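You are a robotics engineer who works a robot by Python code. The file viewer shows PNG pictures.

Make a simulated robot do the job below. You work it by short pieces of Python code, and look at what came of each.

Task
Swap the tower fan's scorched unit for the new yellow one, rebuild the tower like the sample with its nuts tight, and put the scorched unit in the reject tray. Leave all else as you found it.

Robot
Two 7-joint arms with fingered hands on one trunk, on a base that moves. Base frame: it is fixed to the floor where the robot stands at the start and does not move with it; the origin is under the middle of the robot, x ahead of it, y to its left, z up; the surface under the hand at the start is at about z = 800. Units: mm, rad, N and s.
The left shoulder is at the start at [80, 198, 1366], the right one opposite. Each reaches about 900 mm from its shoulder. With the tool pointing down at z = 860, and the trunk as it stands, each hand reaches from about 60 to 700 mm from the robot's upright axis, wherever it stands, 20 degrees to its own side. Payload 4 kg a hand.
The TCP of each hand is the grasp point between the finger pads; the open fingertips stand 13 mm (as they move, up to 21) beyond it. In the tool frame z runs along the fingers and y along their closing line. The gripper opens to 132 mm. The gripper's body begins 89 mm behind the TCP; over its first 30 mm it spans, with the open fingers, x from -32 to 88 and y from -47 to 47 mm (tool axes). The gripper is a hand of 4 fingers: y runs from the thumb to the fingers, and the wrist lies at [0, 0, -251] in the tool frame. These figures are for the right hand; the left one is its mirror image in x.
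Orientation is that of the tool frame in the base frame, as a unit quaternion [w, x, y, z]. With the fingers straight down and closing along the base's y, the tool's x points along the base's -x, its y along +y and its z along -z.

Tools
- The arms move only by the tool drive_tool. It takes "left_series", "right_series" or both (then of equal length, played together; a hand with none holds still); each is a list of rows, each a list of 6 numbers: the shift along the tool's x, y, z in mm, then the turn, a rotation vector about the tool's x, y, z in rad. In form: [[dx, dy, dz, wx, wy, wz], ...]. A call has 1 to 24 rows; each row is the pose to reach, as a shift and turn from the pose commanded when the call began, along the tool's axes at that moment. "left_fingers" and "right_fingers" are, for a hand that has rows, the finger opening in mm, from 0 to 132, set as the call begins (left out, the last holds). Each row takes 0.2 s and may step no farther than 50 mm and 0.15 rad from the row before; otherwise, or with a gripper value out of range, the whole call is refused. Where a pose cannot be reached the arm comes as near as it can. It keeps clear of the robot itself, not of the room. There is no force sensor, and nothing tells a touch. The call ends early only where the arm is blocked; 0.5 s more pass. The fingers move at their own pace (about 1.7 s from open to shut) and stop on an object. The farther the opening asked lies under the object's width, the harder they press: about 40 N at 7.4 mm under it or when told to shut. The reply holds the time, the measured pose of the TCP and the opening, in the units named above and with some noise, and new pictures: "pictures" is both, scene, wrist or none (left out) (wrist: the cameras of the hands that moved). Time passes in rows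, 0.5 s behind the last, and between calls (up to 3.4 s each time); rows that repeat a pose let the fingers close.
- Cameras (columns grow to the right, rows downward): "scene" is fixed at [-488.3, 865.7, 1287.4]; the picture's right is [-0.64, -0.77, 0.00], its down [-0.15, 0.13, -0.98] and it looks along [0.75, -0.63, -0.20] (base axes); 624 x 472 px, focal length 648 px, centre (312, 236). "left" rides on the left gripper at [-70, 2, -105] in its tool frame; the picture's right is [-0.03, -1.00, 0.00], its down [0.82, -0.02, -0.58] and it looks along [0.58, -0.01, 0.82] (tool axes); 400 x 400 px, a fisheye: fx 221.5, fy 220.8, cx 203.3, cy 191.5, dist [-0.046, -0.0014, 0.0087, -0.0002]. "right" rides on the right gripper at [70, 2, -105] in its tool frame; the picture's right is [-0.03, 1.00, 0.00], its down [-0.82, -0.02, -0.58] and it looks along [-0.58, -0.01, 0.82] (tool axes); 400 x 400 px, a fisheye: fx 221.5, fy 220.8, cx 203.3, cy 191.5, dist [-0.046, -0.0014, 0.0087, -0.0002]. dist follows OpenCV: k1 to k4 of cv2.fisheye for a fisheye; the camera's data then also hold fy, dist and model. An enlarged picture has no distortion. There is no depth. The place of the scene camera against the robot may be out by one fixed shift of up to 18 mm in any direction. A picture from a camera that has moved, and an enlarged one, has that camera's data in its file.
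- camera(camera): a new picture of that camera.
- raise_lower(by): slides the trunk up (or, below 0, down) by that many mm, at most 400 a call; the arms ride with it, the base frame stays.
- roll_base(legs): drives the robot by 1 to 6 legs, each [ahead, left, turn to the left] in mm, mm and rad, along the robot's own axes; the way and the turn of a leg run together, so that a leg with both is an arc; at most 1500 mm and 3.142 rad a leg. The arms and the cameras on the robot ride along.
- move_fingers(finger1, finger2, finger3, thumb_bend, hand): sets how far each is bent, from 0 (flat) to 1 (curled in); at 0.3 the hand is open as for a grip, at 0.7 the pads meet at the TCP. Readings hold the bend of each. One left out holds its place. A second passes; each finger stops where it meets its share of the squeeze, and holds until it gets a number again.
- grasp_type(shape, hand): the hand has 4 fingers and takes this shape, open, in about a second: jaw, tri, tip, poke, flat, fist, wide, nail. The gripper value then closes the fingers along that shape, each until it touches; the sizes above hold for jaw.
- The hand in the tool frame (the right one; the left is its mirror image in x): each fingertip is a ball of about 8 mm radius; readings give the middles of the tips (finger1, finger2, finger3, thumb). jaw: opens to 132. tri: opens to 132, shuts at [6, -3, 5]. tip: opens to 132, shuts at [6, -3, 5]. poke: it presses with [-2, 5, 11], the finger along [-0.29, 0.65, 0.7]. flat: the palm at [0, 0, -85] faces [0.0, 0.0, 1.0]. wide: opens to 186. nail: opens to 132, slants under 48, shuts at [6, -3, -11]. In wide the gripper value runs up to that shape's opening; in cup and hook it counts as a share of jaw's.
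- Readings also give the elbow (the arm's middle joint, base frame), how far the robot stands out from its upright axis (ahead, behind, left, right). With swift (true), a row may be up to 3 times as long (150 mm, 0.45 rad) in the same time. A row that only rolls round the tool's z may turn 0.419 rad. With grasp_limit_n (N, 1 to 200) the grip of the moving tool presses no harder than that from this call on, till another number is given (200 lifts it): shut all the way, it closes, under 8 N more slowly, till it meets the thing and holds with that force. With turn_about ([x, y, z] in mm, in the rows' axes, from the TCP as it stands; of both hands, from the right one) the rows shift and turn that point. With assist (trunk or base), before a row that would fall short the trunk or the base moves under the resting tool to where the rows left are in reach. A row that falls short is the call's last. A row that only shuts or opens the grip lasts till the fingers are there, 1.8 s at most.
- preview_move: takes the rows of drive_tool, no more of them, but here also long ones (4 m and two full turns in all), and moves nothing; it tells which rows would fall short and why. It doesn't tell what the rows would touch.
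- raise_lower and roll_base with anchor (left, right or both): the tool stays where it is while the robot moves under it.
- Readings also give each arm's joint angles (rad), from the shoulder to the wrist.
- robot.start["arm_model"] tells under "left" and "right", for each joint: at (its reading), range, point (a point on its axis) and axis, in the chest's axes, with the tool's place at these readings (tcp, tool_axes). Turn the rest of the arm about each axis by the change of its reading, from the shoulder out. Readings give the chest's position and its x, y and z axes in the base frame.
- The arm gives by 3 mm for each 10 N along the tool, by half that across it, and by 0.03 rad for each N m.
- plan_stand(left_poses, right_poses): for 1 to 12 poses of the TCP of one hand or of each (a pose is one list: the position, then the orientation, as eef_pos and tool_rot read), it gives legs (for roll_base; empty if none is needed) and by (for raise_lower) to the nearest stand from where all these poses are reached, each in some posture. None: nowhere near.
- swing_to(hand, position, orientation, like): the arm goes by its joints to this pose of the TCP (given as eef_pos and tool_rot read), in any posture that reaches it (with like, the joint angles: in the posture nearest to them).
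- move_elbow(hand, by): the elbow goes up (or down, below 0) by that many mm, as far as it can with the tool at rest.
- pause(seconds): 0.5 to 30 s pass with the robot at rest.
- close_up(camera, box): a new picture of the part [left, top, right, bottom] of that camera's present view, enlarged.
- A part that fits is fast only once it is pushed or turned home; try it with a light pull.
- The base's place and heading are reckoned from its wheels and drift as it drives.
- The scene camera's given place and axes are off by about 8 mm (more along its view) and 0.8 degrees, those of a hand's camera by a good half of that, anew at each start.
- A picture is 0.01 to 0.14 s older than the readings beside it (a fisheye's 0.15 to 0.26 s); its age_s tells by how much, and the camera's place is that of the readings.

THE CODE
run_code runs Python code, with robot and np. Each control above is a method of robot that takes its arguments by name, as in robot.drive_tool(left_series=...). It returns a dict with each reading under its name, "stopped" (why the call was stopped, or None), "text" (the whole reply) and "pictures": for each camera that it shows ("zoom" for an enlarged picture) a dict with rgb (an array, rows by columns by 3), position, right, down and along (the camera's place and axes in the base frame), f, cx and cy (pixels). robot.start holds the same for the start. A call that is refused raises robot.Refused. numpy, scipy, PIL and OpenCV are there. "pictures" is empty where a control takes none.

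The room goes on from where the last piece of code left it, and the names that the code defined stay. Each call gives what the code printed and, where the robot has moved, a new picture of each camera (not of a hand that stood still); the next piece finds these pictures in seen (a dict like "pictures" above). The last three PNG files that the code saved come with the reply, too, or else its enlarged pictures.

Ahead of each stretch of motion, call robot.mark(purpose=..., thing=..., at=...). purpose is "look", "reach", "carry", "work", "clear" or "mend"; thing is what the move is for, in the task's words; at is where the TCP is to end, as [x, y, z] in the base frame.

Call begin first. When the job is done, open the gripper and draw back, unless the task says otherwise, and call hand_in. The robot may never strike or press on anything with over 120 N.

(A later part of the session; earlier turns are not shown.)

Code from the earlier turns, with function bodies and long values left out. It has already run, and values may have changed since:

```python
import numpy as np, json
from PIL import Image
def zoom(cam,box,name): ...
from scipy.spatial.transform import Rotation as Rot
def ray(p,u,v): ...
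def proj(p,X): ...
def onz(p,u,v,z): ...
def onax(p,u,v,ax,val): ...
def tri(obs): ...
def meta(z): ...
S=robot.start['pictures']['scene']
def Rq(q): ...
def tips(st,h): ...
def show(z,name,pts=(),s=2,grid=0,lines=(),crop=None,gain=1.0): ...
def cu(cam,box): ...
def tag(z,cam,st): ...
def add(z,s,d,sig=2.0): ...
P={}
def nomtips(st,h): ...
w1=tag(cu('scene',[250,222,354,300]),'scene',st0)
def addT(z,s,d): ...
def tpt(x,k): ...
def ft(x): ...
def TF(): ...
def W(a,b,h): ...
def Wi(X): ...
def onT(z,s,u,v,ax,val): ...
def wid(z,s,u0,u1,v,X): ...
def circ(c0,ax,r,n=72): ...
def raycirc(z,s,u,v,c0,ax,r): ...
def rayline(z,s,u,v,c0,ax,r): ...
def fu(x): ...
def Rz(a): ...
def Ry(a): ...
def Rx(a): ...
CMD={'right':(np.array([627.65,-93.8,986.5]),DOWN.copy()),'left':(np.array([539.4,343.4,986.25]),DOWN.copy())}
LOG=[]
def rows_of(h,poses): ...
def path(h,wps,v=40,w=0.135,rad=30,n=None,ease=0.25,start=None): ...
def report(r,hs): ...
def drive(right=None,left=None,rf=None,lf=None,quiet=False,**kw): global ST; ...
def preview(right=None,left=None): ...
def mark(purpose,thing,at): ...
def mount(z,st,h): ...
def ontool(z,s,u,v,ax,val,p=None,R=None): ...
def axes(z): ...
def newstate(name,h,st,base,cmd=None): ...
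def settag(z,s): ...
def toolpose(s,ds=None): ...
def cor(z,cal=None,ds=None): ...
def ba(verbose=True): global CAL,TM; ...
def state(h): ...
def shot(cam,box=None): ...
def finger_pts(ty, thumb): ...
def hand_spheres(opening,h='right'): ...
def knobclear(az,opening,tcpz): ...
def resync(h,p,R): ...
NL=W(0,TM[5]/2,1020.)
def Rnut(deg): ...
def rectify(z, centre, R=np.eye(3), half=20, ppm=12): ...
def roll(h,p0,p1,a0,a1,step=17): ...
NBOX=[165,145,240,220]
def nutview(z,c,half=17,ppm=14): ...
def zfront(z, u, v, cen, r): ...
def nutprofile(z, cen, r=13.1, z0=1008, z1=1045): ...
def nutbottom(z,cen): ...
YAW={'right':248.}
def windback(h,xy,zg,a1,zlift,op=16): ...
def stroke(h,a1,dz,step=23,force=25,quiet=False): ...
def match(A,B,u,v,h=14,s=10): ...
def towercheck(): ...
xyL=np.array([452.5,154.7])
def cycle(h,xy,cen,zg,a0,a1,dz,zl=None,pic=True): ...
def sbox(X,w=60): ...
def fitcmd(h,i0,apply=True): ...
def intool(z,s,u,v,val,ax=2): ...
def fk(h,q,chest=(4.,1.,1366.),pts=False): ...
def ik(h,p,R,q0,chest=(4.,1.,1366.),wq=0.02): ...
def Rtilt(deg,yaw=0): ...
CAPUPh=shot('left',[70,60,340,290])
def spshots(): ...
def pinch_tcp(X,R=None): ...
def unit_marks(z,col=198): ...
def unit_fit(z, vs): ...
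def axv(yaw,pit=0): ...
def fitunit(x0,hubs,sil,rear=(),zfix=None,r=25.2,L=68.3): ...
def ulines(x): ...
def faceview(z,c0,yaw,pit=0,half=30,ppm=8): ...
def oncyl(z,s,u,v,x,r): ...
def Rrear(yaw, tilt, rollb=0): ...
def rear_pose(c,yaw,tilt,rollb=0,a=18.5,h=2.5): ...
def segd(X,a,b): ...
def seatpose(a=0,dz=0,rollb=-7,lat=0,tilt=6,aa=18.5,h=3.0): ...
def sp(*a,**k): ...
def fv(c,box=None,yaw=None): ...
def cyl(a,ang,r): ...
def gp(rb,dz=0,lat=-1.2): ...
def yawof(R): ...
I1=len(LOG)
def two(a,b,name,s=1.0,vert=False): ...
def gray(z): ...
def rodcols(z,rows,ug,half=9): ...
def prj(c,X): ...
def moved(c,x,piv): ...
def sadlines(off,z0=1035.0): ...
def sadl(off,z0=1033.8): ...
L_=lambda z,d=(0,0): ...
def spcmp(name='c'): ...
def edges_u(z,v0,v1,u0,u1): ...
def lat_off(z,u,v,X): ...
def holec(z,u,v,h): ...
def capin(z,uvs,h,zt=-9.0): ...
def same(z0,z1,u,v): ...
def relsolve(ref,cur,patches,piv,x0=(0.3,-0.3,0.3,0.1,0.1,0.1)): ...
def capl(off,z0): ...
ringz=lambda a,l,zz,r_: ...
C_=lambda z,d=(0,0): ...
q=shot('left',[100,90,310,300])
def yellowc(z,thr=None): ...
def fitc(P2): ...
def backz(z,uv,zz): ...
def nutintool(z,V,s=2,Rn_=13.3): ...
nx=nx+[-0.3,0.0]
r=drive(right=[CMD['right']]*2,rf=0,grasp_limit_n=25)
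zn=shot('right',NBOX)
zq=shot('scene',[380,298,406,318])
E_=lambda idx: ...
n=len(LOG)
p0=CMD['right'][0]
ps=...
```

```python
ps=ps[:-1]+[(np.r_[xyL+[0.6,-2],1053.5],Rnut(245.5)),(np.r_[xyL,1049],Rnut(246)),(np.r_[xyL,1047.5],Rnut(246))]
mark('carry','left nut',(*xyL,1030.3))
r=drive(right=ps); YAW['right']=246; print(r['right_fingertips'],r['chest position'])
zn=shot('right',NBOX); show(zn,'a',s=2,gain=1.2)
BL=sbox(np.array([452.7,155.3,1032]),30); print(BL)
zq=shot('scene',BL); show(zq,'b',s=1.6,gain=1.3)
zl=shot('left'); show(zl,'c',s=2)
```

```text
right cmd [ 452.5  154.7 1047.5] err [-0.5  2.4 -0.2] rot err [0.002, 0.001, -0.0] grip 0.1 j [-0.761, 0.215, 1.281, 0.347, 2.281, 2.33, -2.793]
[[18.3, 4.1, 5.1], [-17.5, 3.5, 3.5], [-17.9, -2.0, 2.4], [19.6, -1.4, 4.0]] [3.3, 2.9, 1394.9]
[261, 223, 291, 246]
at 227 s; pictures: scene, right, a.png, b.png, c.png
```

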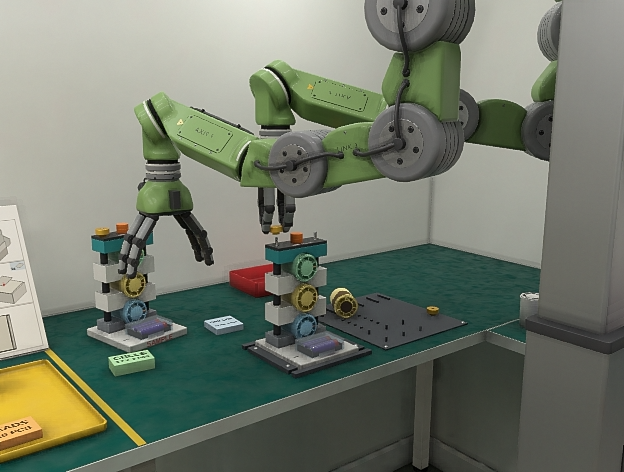

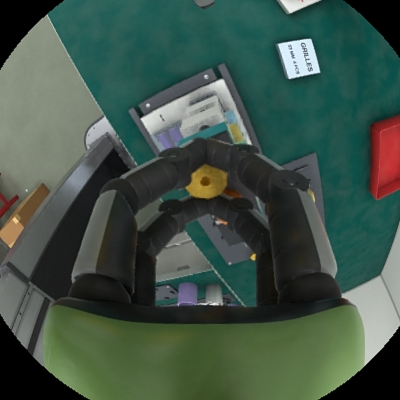

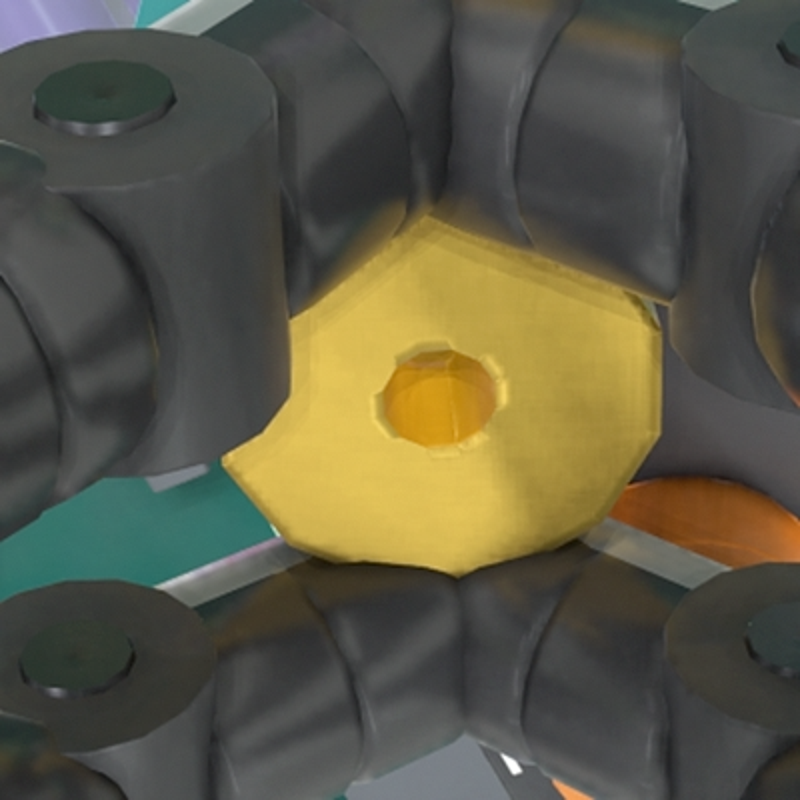

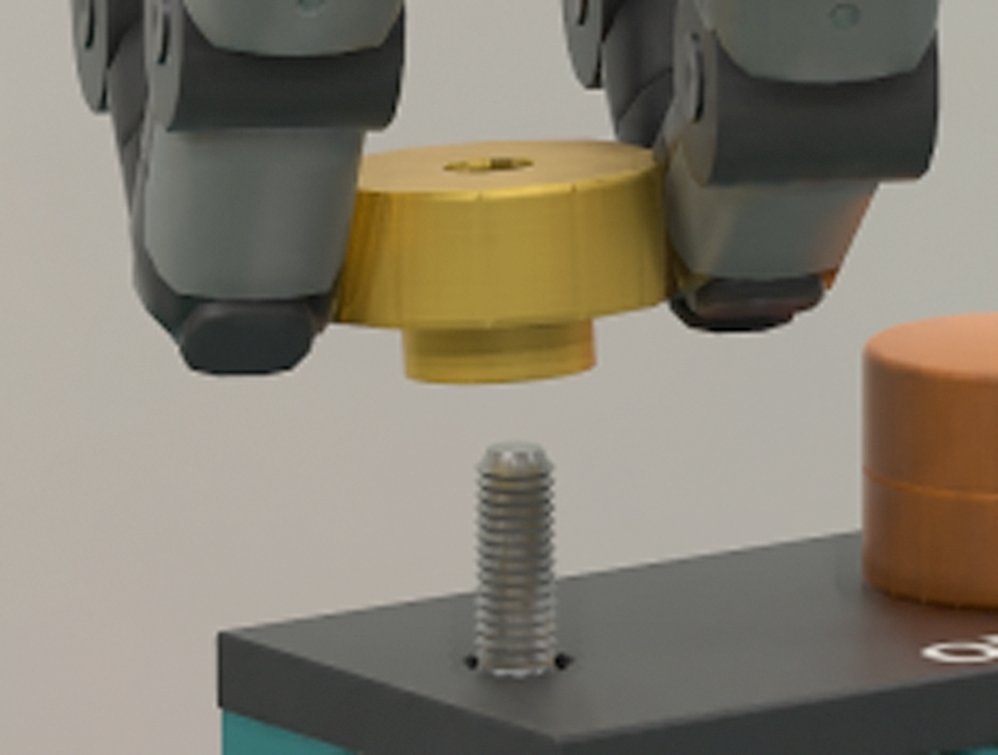

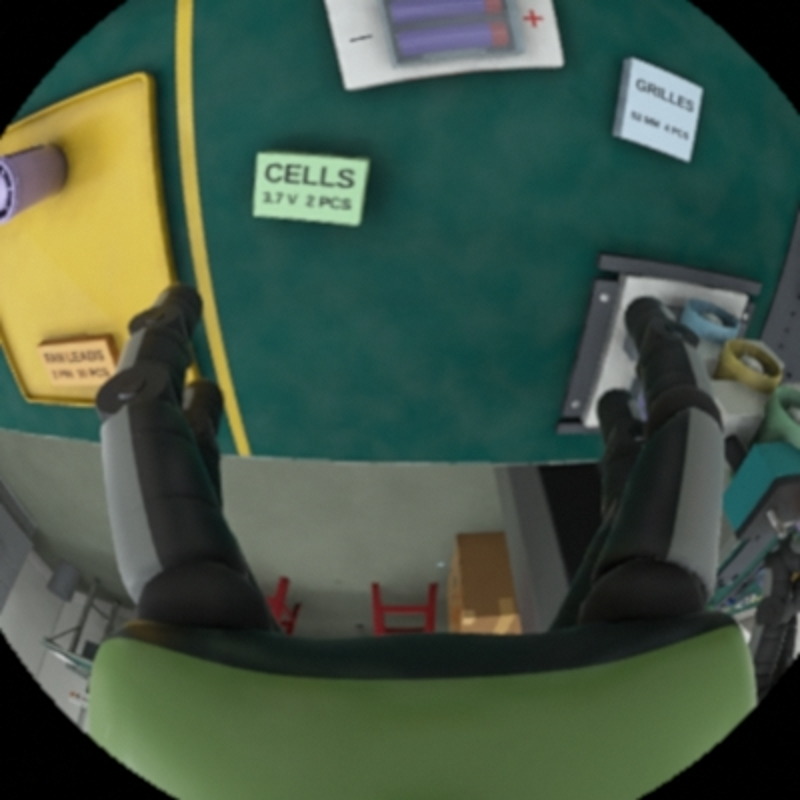

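```python
zl2=shot('left'); im=Image.fromarray((255*(zl2['rgb']/255.)**(1/1.5)).astype(np.uint8)).crop((340,215,400,315)).resize((600,1000),Image.BICUBIC); im.save('c.png')
try:
    zl3=shot('left',[365,245,399,290]); show(zl3,'a',s=2,gain=1.5); print(zl3['f'],zl3['cx'],zl3['cy'],zl3['rgb'].shape)
except Exception as e: print(e)
```

```text
752.1 -721.4 -202.7 (400, 400, 3)
at 227 s; pictures: c.png, a.png
```

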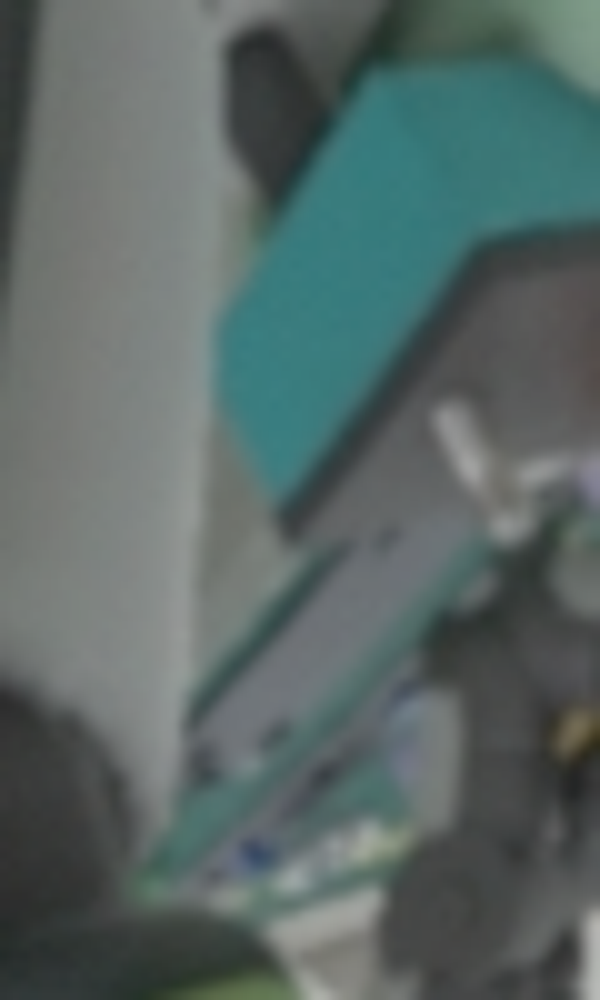

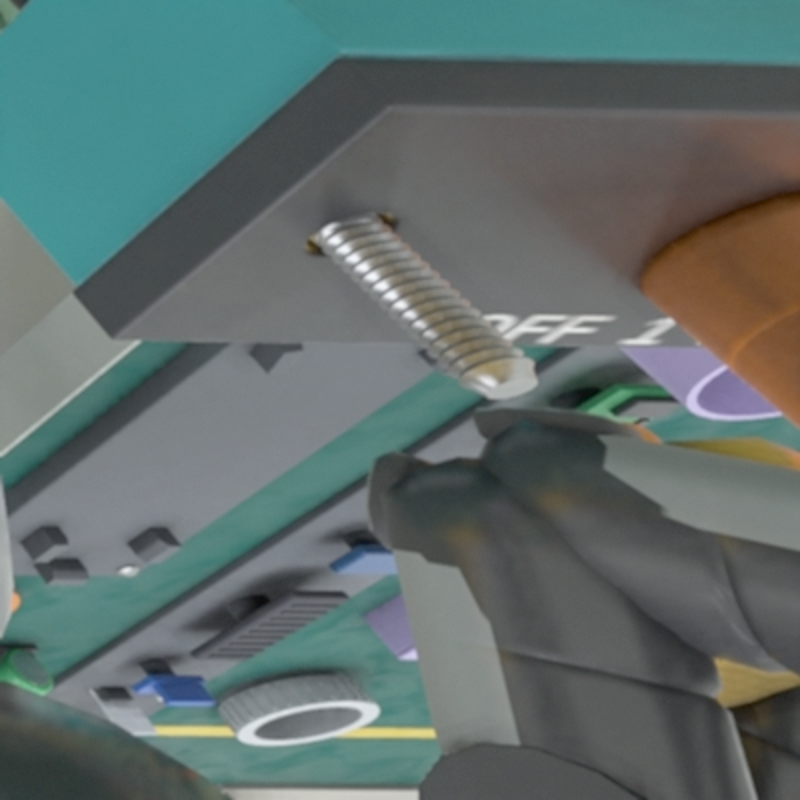

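```python
zt=shot('right',[115,55,285,225]); c=cor(zt)
print({k_:np.round(v,1).tolist() for k_,v in P.items()})
Lt=[[W(a,l,1010.9) for a,l in ((21.75,57.7),(-21.75,57.7),(-21.75,-57.7),(21.75,-57.7),(21.75,57.7))],[W(a,l,981.5) for a,l in ((21.75,57.7),(-21.75,57.7))],[W(a,l,955.3) for a,l in ((21.75,57.7),(-21.75,57.7))],ringz(0,0,1029,12)]
show(c,'a',s=2.6,lines=Lt,pts=[v for v in P.values() if np.linalg.norm(np.array(v)[:2]-[451,109])<160],gain=1.3)
print(toolpose(zt['state']))
print(intool(zn,2,440,400,0.0),intool(zn,2,440,400,1.0))
```

```text
{'tip0': [557.4, 416.8, 981.4], 'tip1': [521.4, 416.7, 981.4], 'tip2': [521.5, 268.9, 981.5], 'tip3': [557.5, 269.0, 981.5], 'tip4': [609.7, -19.7, 981.2], 'tip5': [645.7, -19.7, 981.1], 'tip6': [645.9, -167.5, 981.2], 'tip7': [609.9, -167.5, 981.2], 'Cfl': [583.1, 437.4, 821.0], 'Cfr': [572.0, 366.8, 821.0], 'Cnl': [539.2, 445.0, 821.1], 'Cnr': [528.2, 374.4, 821.0], 'Gfl': [661.5, 191.3, 813.7], 'Gfr': [656.4, 129.9, 813.7], 'Gnl': [599.9, 197.1, 813.7], 'Gnr': [594.8, 135.5, 813.7], 'J1': [473.9, 190.5, 810.2], 'J2': [368.9, 193.8, 810.3], 'J4': [468.6, 26.3, 810.3], 'barFL': [508.6, 199.1, 808.8], 'barFR': [503.3, 15.5, 808.8], 'barNL': [497.3, 199.3, 808.8], 'barNR': [491.3, 14.7, 808.8], 'matFR': [599.4, -271.0, 803.3], 'minus': [655.4, 370.3, 816.6], 'plus': [676.1, 264.0, 816.6], 'r1n': [539.2, -125.0, 809.3], 'r2f': [577.3, -163.4, 809.2], 'r2n': [538.0, -161.8, 809.3], 'r3f': [575.8, -211.5, 809.2], 'r3n': [536.6, -209.6, 809.3], 'r4f': [574.6, -248.6, 809.3], 'r4n': [535.6, -246.0, 809.2], 'sA1': [496.1, -58.4, 807.6], 'sA2': [476.0, -57.9, 807.6], 'sA3': [455.9, -57.1, 807.6], 'sA4': [436.0, -56.5, 807.6], 'sB1': [494.6, -106.3, 807.6], 'sB2': [474.5, -105.4, 807.6], 'sB3': [454.5, -104.9, 807.6], 'sB4': [434.4, -104.3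, 807.6], 'J3': [363.6, 29.7, 810.3], 'matFL': [606.7, -21.3, 803.3], 'matNL': [322.8, -12.4, 803.3], 'matNR': [313.4, -263.8, 803.3], 'scrNR': [8639830.7, 26206181.6, 24817449.0], 'tr1_0': [477.9, 81.6, 1061.3], 'tr1_1': [476.9, 45.6, 1061.4], 'tr1_2': [418.9, 47.3, 1061.3], 'tr1_3': [420.0, 83.3, 1061.2], 'tr2_0': [436.0, 173.4, 1045.8], 'tr2_1': [471.8, 169.2, 1045.8], 'tr2_2': [467.8, 135.2, 1045.9], 'tr2_3': [432.0, 139.5, 1045.9], 'tl3_0': [470.9, 180.9, 996.3], 'tl3_1': [435.0, 182.1, 996.3], 'tl3_2': [430.2, 34.4, 996.6], 'tl3_3': [466.2, 33.2, 996.6]}
(array([ 452.2 ,  156.14, 1047.38]), array([[ 0.43,  0.9 , -0.  ],
       [ 0.9 , -0.43,  0.  ],
       [ 0.  , -0.  , -1.  ]]))
[0.08 1.17 0.  ] [-0.58  1.17  1.  ]
at 227 s; pictures: a.png
```

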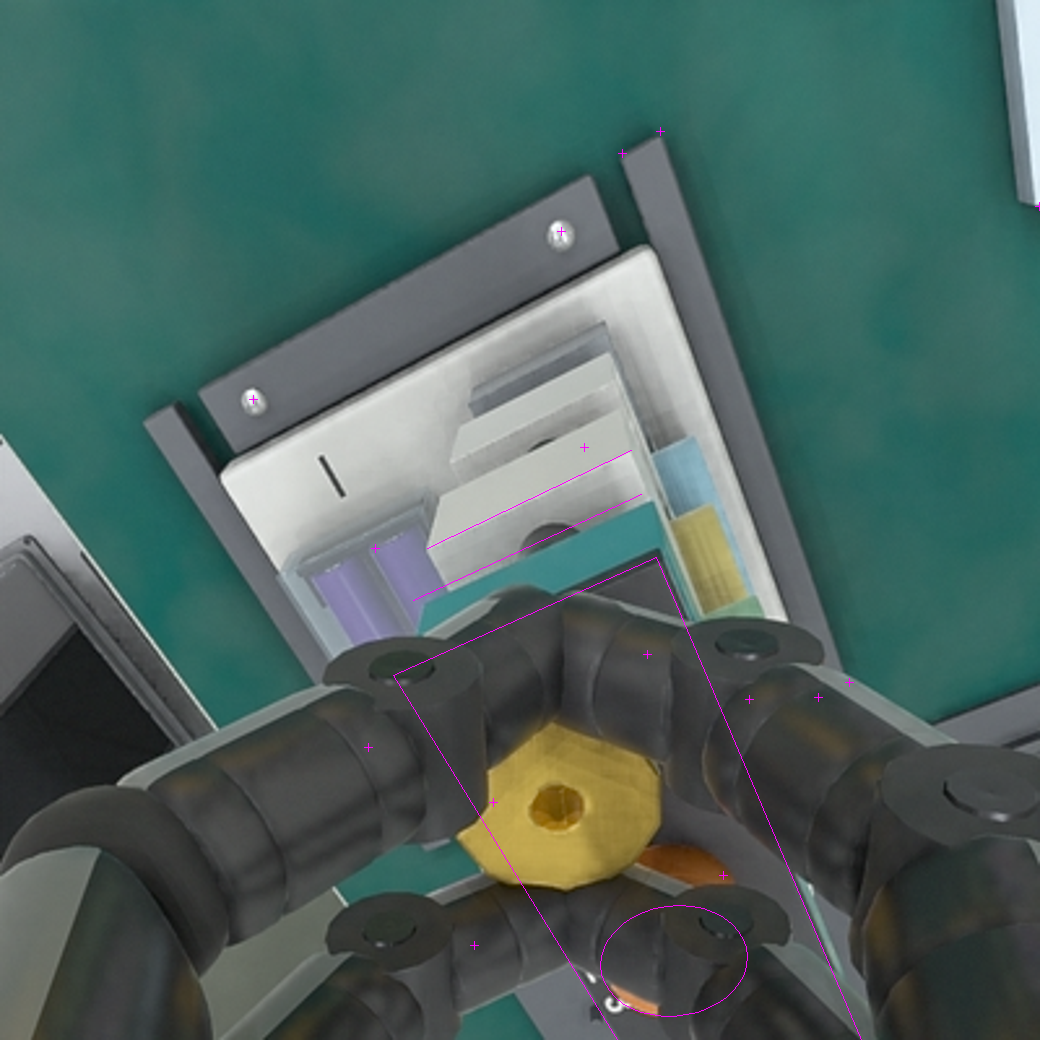

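```python
zt2=shot('right',[170,110,250,190]); 
Lc=[[W(a,l,zz) for a,l in ((21.75,-57.7),(21.75,57.7),(-21.75,57.7),(-21.75,-57.7))] for zz in (1010.9,981.5,955.3)]
show(cor(zt2),'a',s=2.4,lines=Lc,gain=1.4)
zc=shot('scene',[258,228,336,262]); show(cor(zc),'b',s=2,gain=1.3,lines=[[W(a,l,zz) for a,l in ((21.75,57.7),(-21.75,57.7),(-21.75,-57.7))] for zz in (1010.9,981.5)])
zl3=shot('left',[340,190,399,280]); show(cor(zl3),'c',s=2.4,gain=1.4,lines=Lc)
```

```text
at 227 s; pictures: a.png, b.png, c.png
```

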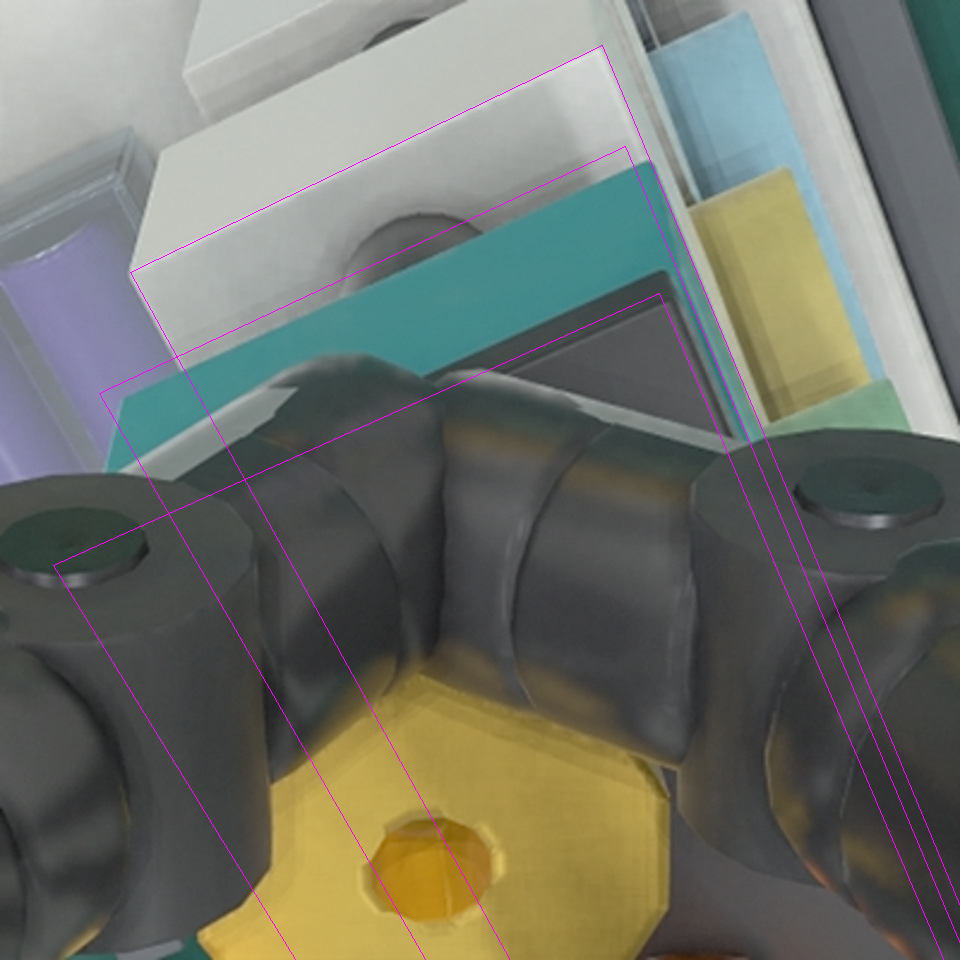

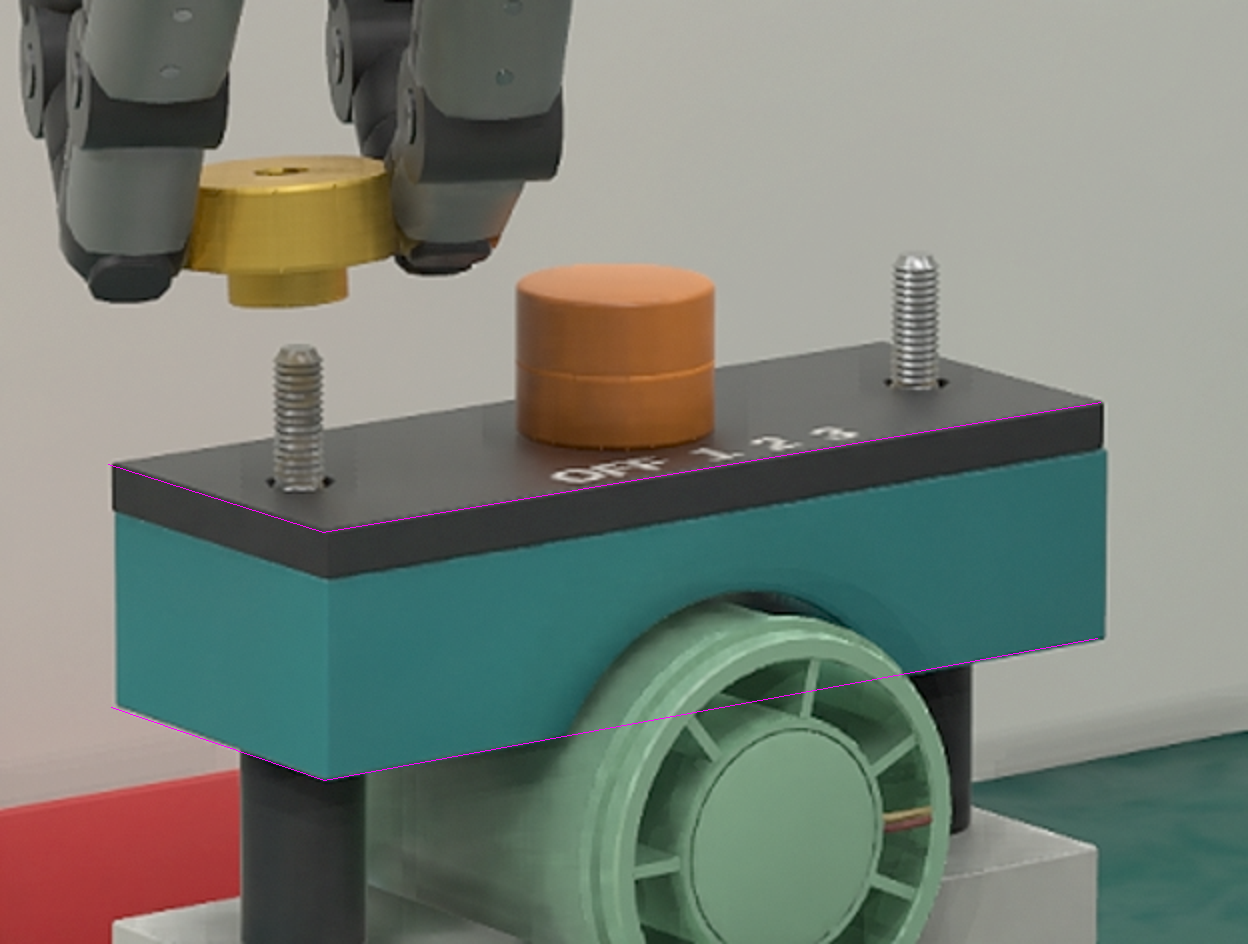

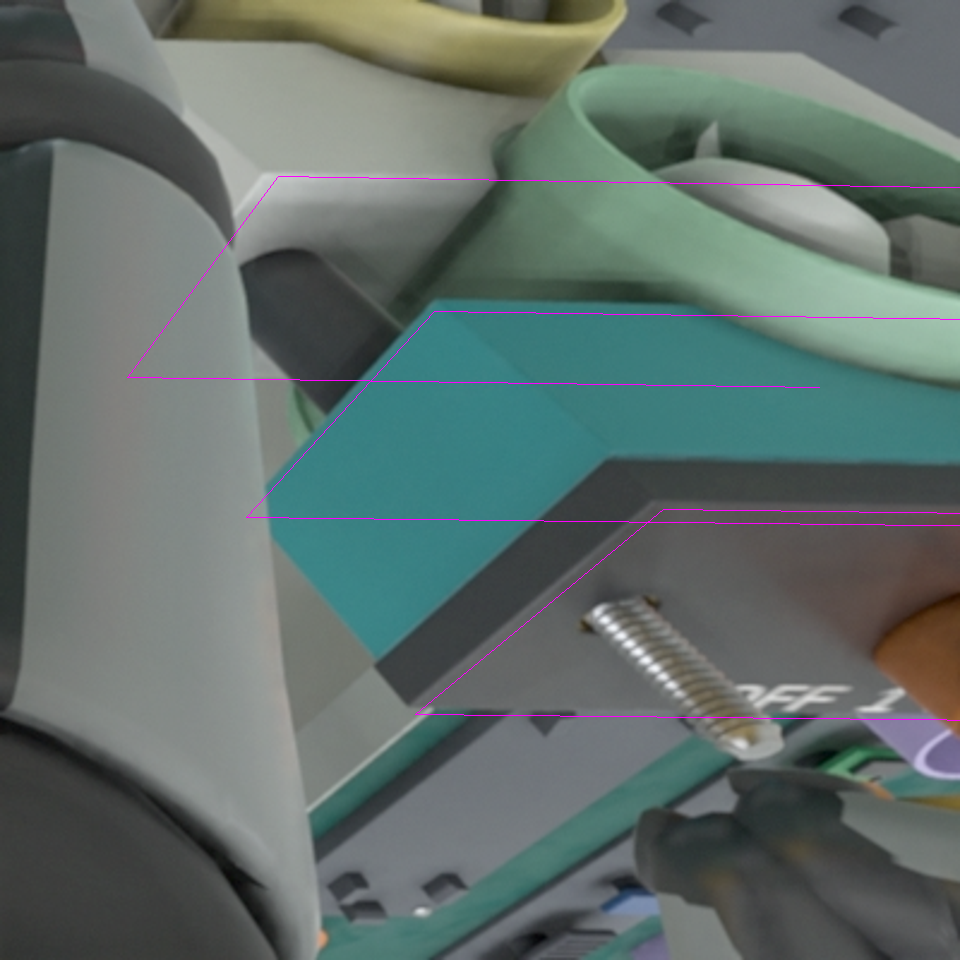

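```python
def T3(obs):
    X,res=tri([(cor(z_),u/s_,v/s_) for z_,s_,u,v in obs]); return np.round(Wi(X),2),res
print('teal bottom rear-left',T3([(zt2,2.4,650,160),(zc,2,117,705),(zl3,2.4,437,299)]))
print('plate top rear-left',T3([(zt2,2.4,667,302),(zc,2,112,466),(zl3,2.4,652,503)]))
print('teal bottom front-left',T3([(zt2,2.4,125,397),(zc,2,330,779)]))
print('saddle top rear-left',T3([(zt2,2.4,602,45),(zc,2,113,920),(zl3,2.4,263,175)]))
for nm,z_,s_,pts_ in (('q',q,2,[(107,204,19.9),(712,222,19.9),(65,262,-4.4),(745,277,-4.4),(52,279,-9.5),(757,290,-9.5),(103,476,-9.5),(693,485,-9.5)]),('CAPUPh',CAPUPh,2,[(200,341,20.9),(601,351,20.9),(176,377,-3.4),(625,385,-3.4),(203,522,-8.5),(597,527,-8.5)])):
    print(nm,[np.round(intool(z_,s_,u,v,zt_),1).tolist() for u,v,zt_ in pts_])
zz_=shot('right',[210,125,245,160]); show(zz_,'a',s=2,gain=1.4)
zs5=shot('scene',[260,238,286,258]); show(zs5,'b',s=1.6,gain=1.4)
show(w1,'c',s=4,crop=(70,80,240,280),gain=1.4)
```

```text
teal bottom rear-left (array([ 22.81,  56.25, 980.81]), [0.4, 0.6, 0.9])
plate top rear-left (array([  21.75,   57.23, 1010.36]), [0.5, 0.4, 0.7])
teal bottom front-left (array([-20.37,  56.2 , 981.16]), [0.3, 0.3])
saddle top rear-left (array([ 21.42,  58.18, 955.01]), [0.6, 0.7, 1.1])
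q [[-23.0, 58.3, 19.9], [-22.0, -60.0, 19.9], [-22.4, 57.3, -4.4], [-22.2, -56.2, -4.4], [-21.9, 57.5, -9.5], [-22.5, -56.0, -9.5], [21.1, 58.9, -9.5], [21.0, -57.8, -9.5]]
CAPUPh [[-22.6, 59.0, 20.9], [-22.3, -58.4, 20.9], [-22.8, 56.7, -3.4], [-23.2, -55.1, -3.4], [21.2, 57.8, -8.5], [20.6, -58.7, -8.5]]
at 227 s; pictures: a.png, b.png, c.png
```

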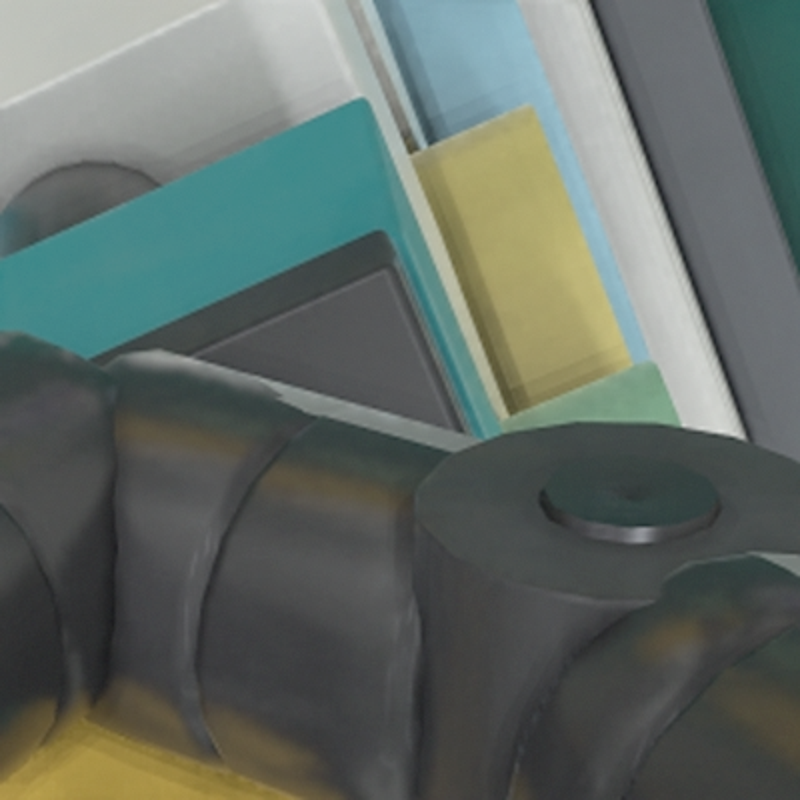

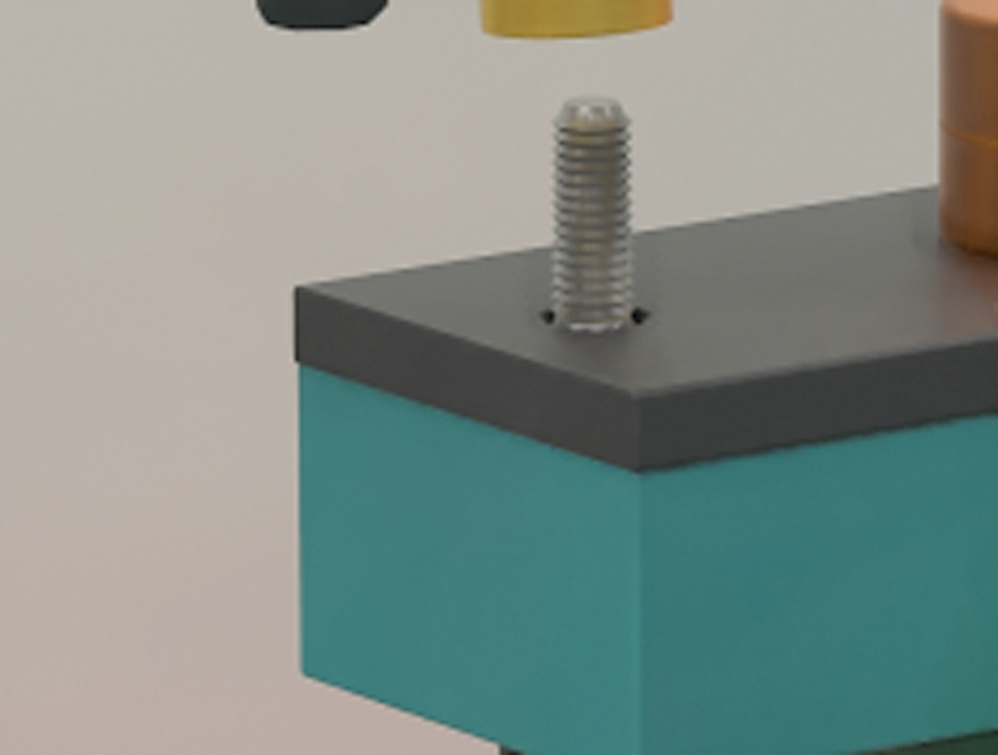

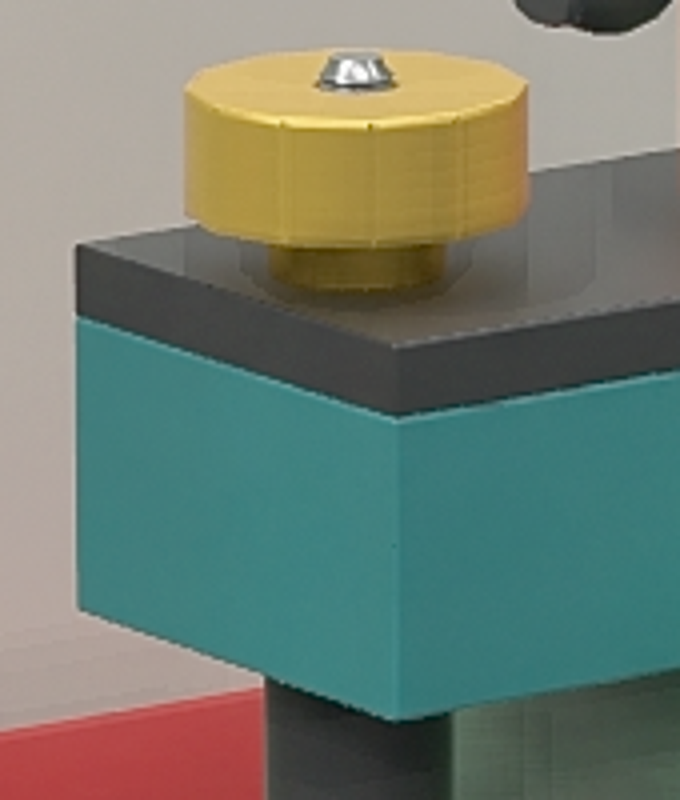

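```python
ET=Rot.from_rotvec([0.012,-0.079,0]).as_matrix(); print(ET@np.array([0.079,0.012,1]))
xyN=xyL+np.array([-1.42,-1.28])
N_=lambda z,d=(0,0):(np.r_[xyN+d,z],ET@Rnut(246))
ps=[(np.r_[(xyL+xyN)/2,1046.5],Rot.from_rotvec([0.006,-0.04,0]).as_matrix()@Rnut(246)),N_(1045),N_(1044.6)]
r=drive(right=ps)
zq=shot('scene',BL); show(zq,'b',s=1.6,gain=1.3)
zt2=shot('right',[150,100,260,210]); show(cor(zt2),'a',s=2.4,lines=Lc[2:],gain=1.4,pts=[P['J1'],P['J2']])
print(toolpose(zt2['state'])[0])
```

```text
[-0. -0.  1.]
right cmd [ 451.08  153.42 1044.6 ] err [-0.18  1.68 -0.1 ] rot err [-0.001, -0.002, 0.001] grip 0.1 j [-0.784, 0.11, 1.328, 0.436, 2.269, 2.272, -2.745]
[ 450.97  154.43 1044.54]
at 228 s; pictures: scene, right, b.png, a.png
```

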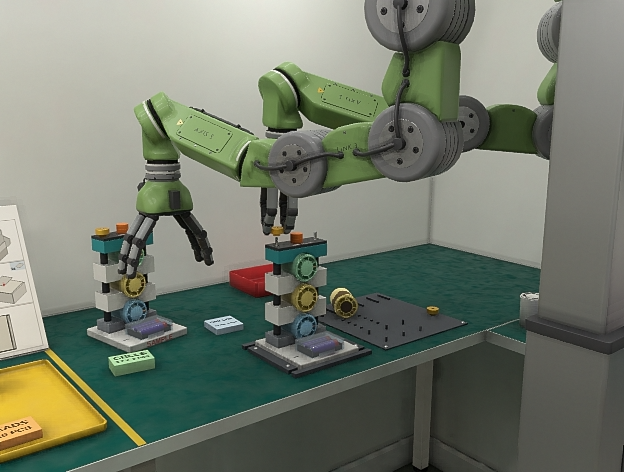

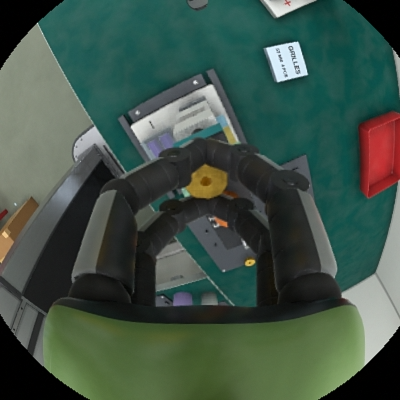

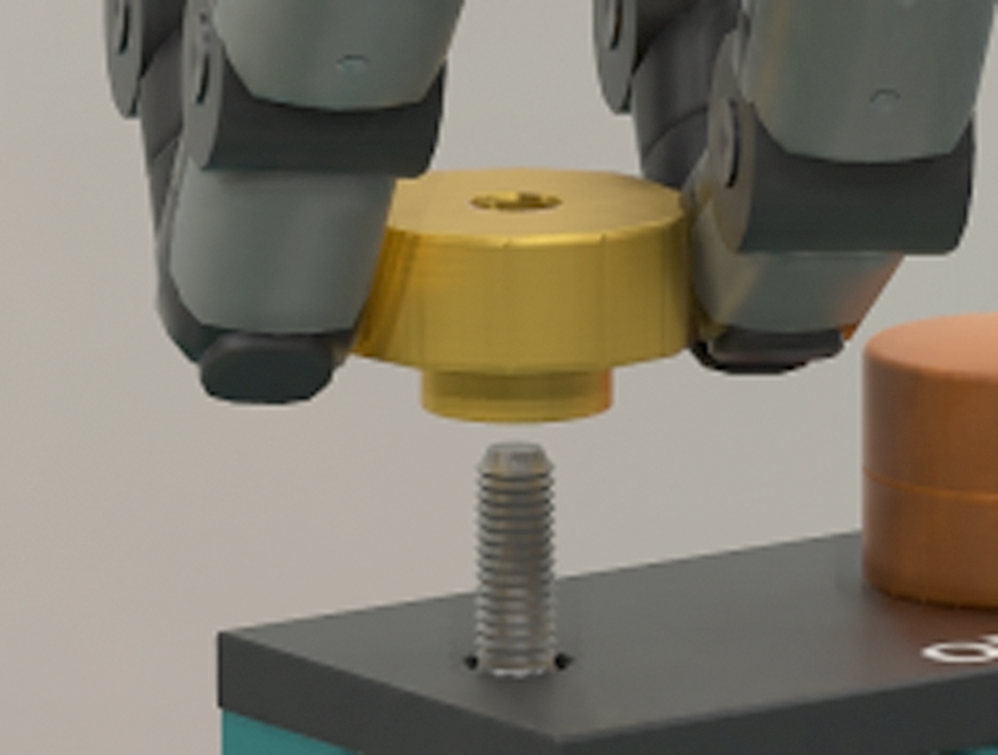

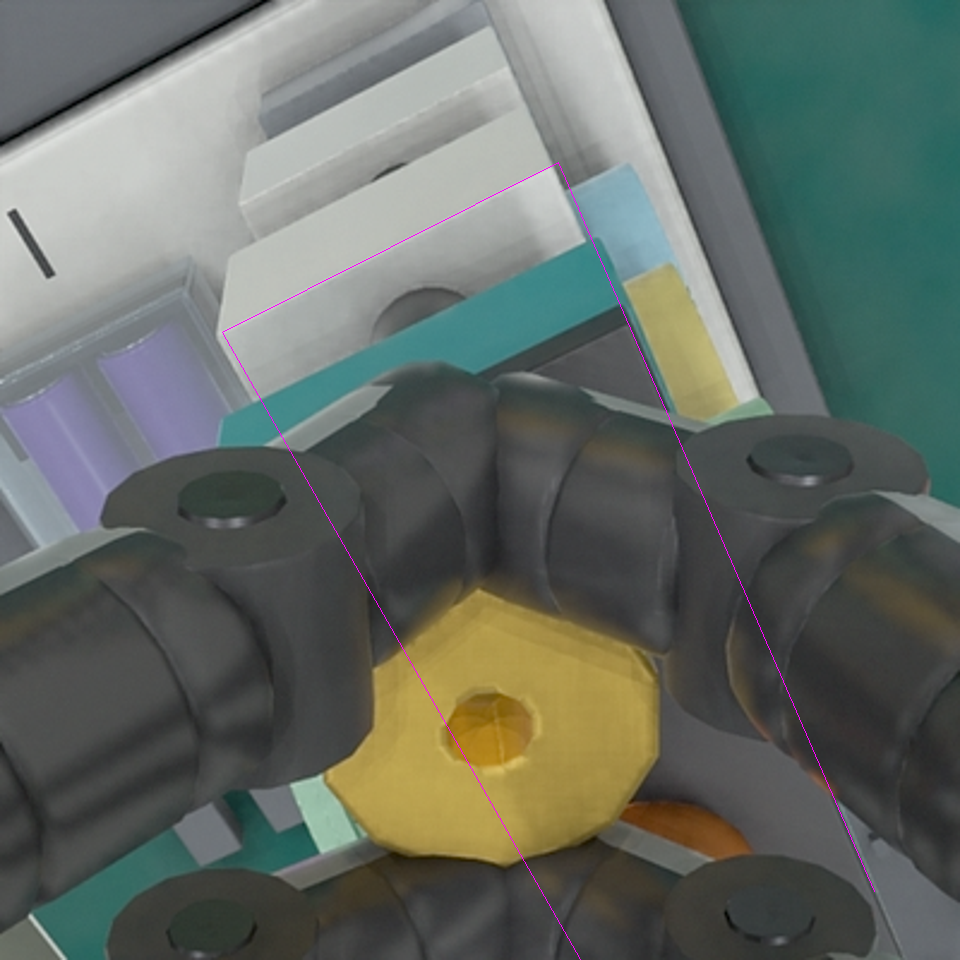

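```python
xyN=xyN+[-0.27,0.13]
r=drive(right=[N_(1042.6),N_(1040.8),N_(1039),N_(1037)]); print(r['right_fingertips'])
zq2=shot('scene',BL); two(zq,zq2,'b',1.3)
```

```text
right cmd [ 450.81  153.55 1037.  ] err [-0.01  0.95 -0.2 ] rot err [-0.001, -0.002, 0.001] grip 0.1 j [-0.785, 0.105, 1.311, 0.447, 2.281, 2.251, -2.731]
[[18.3, 4.1, 5.1], [-17.8, 5.3, 4.3], [-17.9, -2.0, 2.4], [19.6, -1.4, 4.0]]
at 229 s; pictures: scene, right, b.png
```

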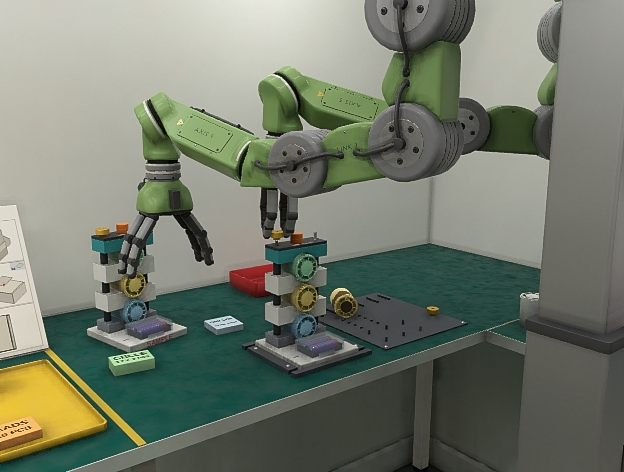

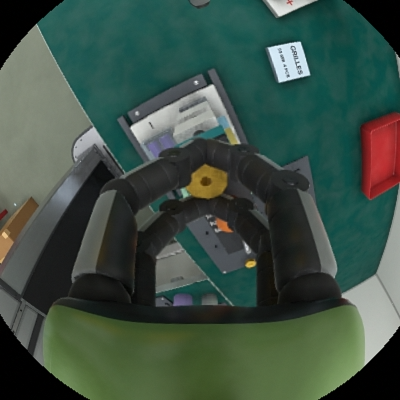

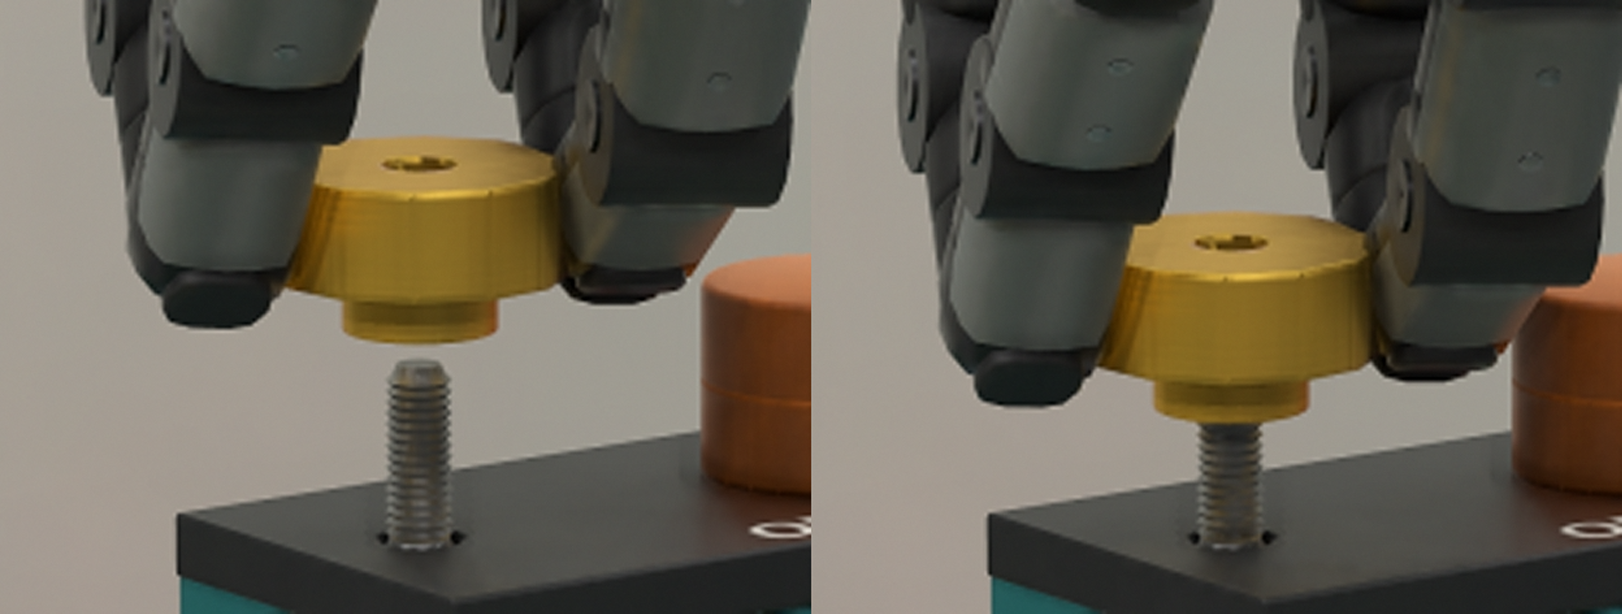

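```python
r=drive(right=[N_(1034.5),N_(1031.5),N_(1029.2),N_(1027.5)]); print(r['right_fingertips'])
def nutshot(cen):
    u=proj(cor(S),cen+[0,0,8]); box=[int(u[0]-24),int(u[1]-20),int(u[0]+36),int(u[1]+25)]
    s_=shot('scene',box); print(nutbottom(s_,cen)); return s_
s_=nutshot(NL)
zq3=shot('scene',BL); two(zq2,zq3,'b',1.3)
```

```text
right cmd [ 450.81  153.55 1027.5 ] err [0.39 0.85 0.7 ] rot err [-0.001, -0.002, 0.001] grip 0.1 j [-0.785, 0.096, 1.29, 0.463, 2.297, 2.227, -2.716]
[[18.3, 4.1, 5.1], [-17.8, 5.3, 4.3], [-17.9, -2.0, 2.4], [19.6, -1.4, 4.0]]
[(1028.35, 9.9), (1018.9, 8.3), (1031.85, 6.0)]
at 230 s; pictures: scene, right, b.png
```

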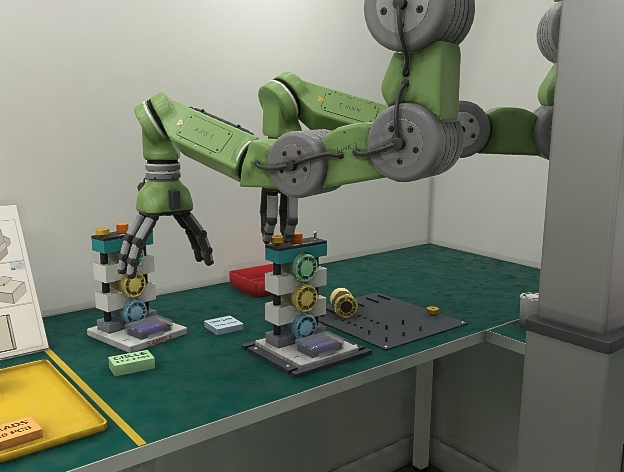

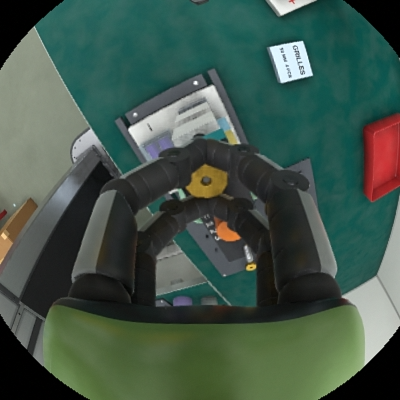

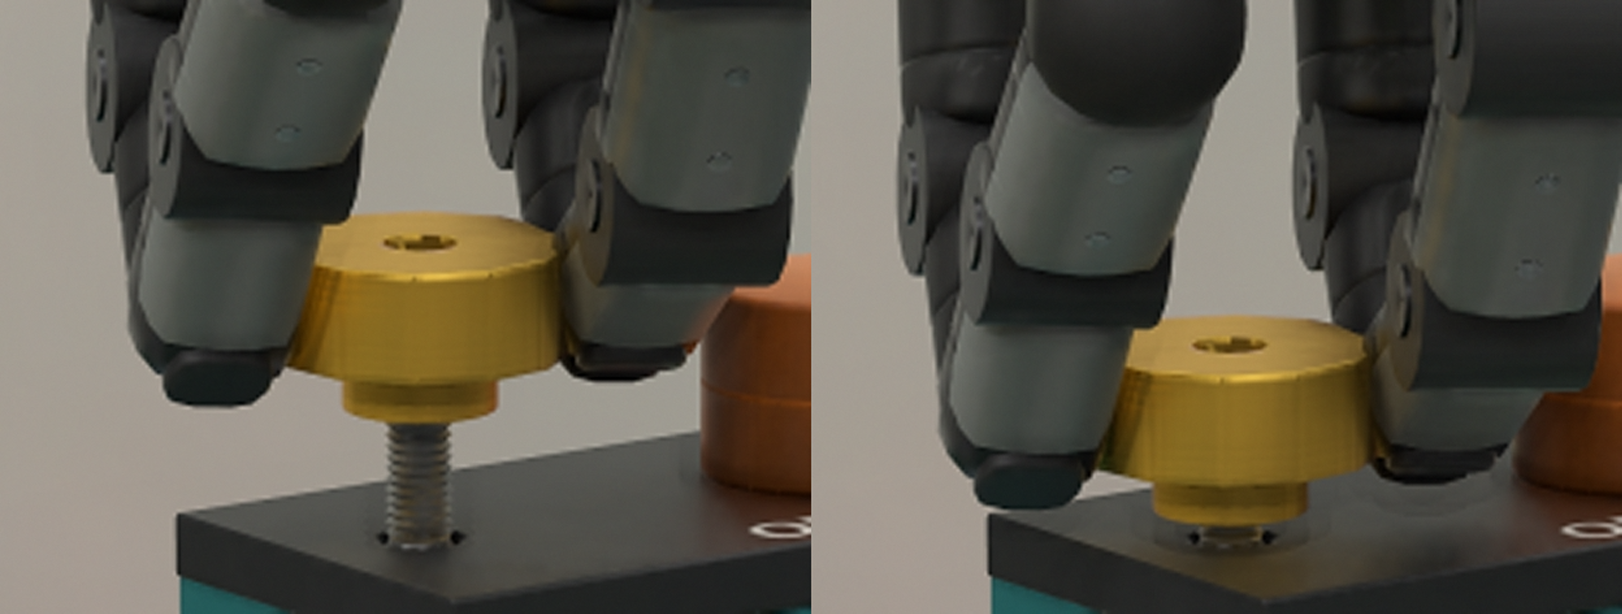

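```python
CMD['right']=(CMD['right'][0]+[0,1.2,0],CMD['right'][1]); p0,R0=CMD['right']
mark('work','left nut',(*xyL,1029))
ps=[(p0+[0,0,-0.3],R0),(p0+[0,0,-0.3],R0),((p0+np.r_[xyL,1029.3])/2,Rot.from_rotvec([0.006,-0.04,0]).as_matrix()@Rnut(248)),(np.r_[xyL,1029.3],Rnut(250))]
r=drive(right=ps,rf=16); YAW['right']=250; print(r['right_fingertips'])
s_=nutshot(NL)
zq4=shot('scene',BL); two(zq3,zq4,'b',1.3)
zn=shot('right',NBOX); show(zn,'a',s=2,gain=1.2)
```

```text
right cmd [ 452.5  154.7 1029.3] err [0.  0.3 1.8] rot err [0.005, -0.004, 0.002] grip 15.9 j [-0.759, 0.188, 1.26, 0.37, 2.316, 2.276, -2.831]
[[18.0, 16.5, 4.0], [-18.7, 16.1, 5.4], [-17.9, -17.2, 5.6], [18.5, -16.1, 4.4]]
[(1028.35, 11.0), (1031.8, 5.4), (1014.65, 3.7)]
at 232 s; pictures: scene, right, b.png, a.png
```

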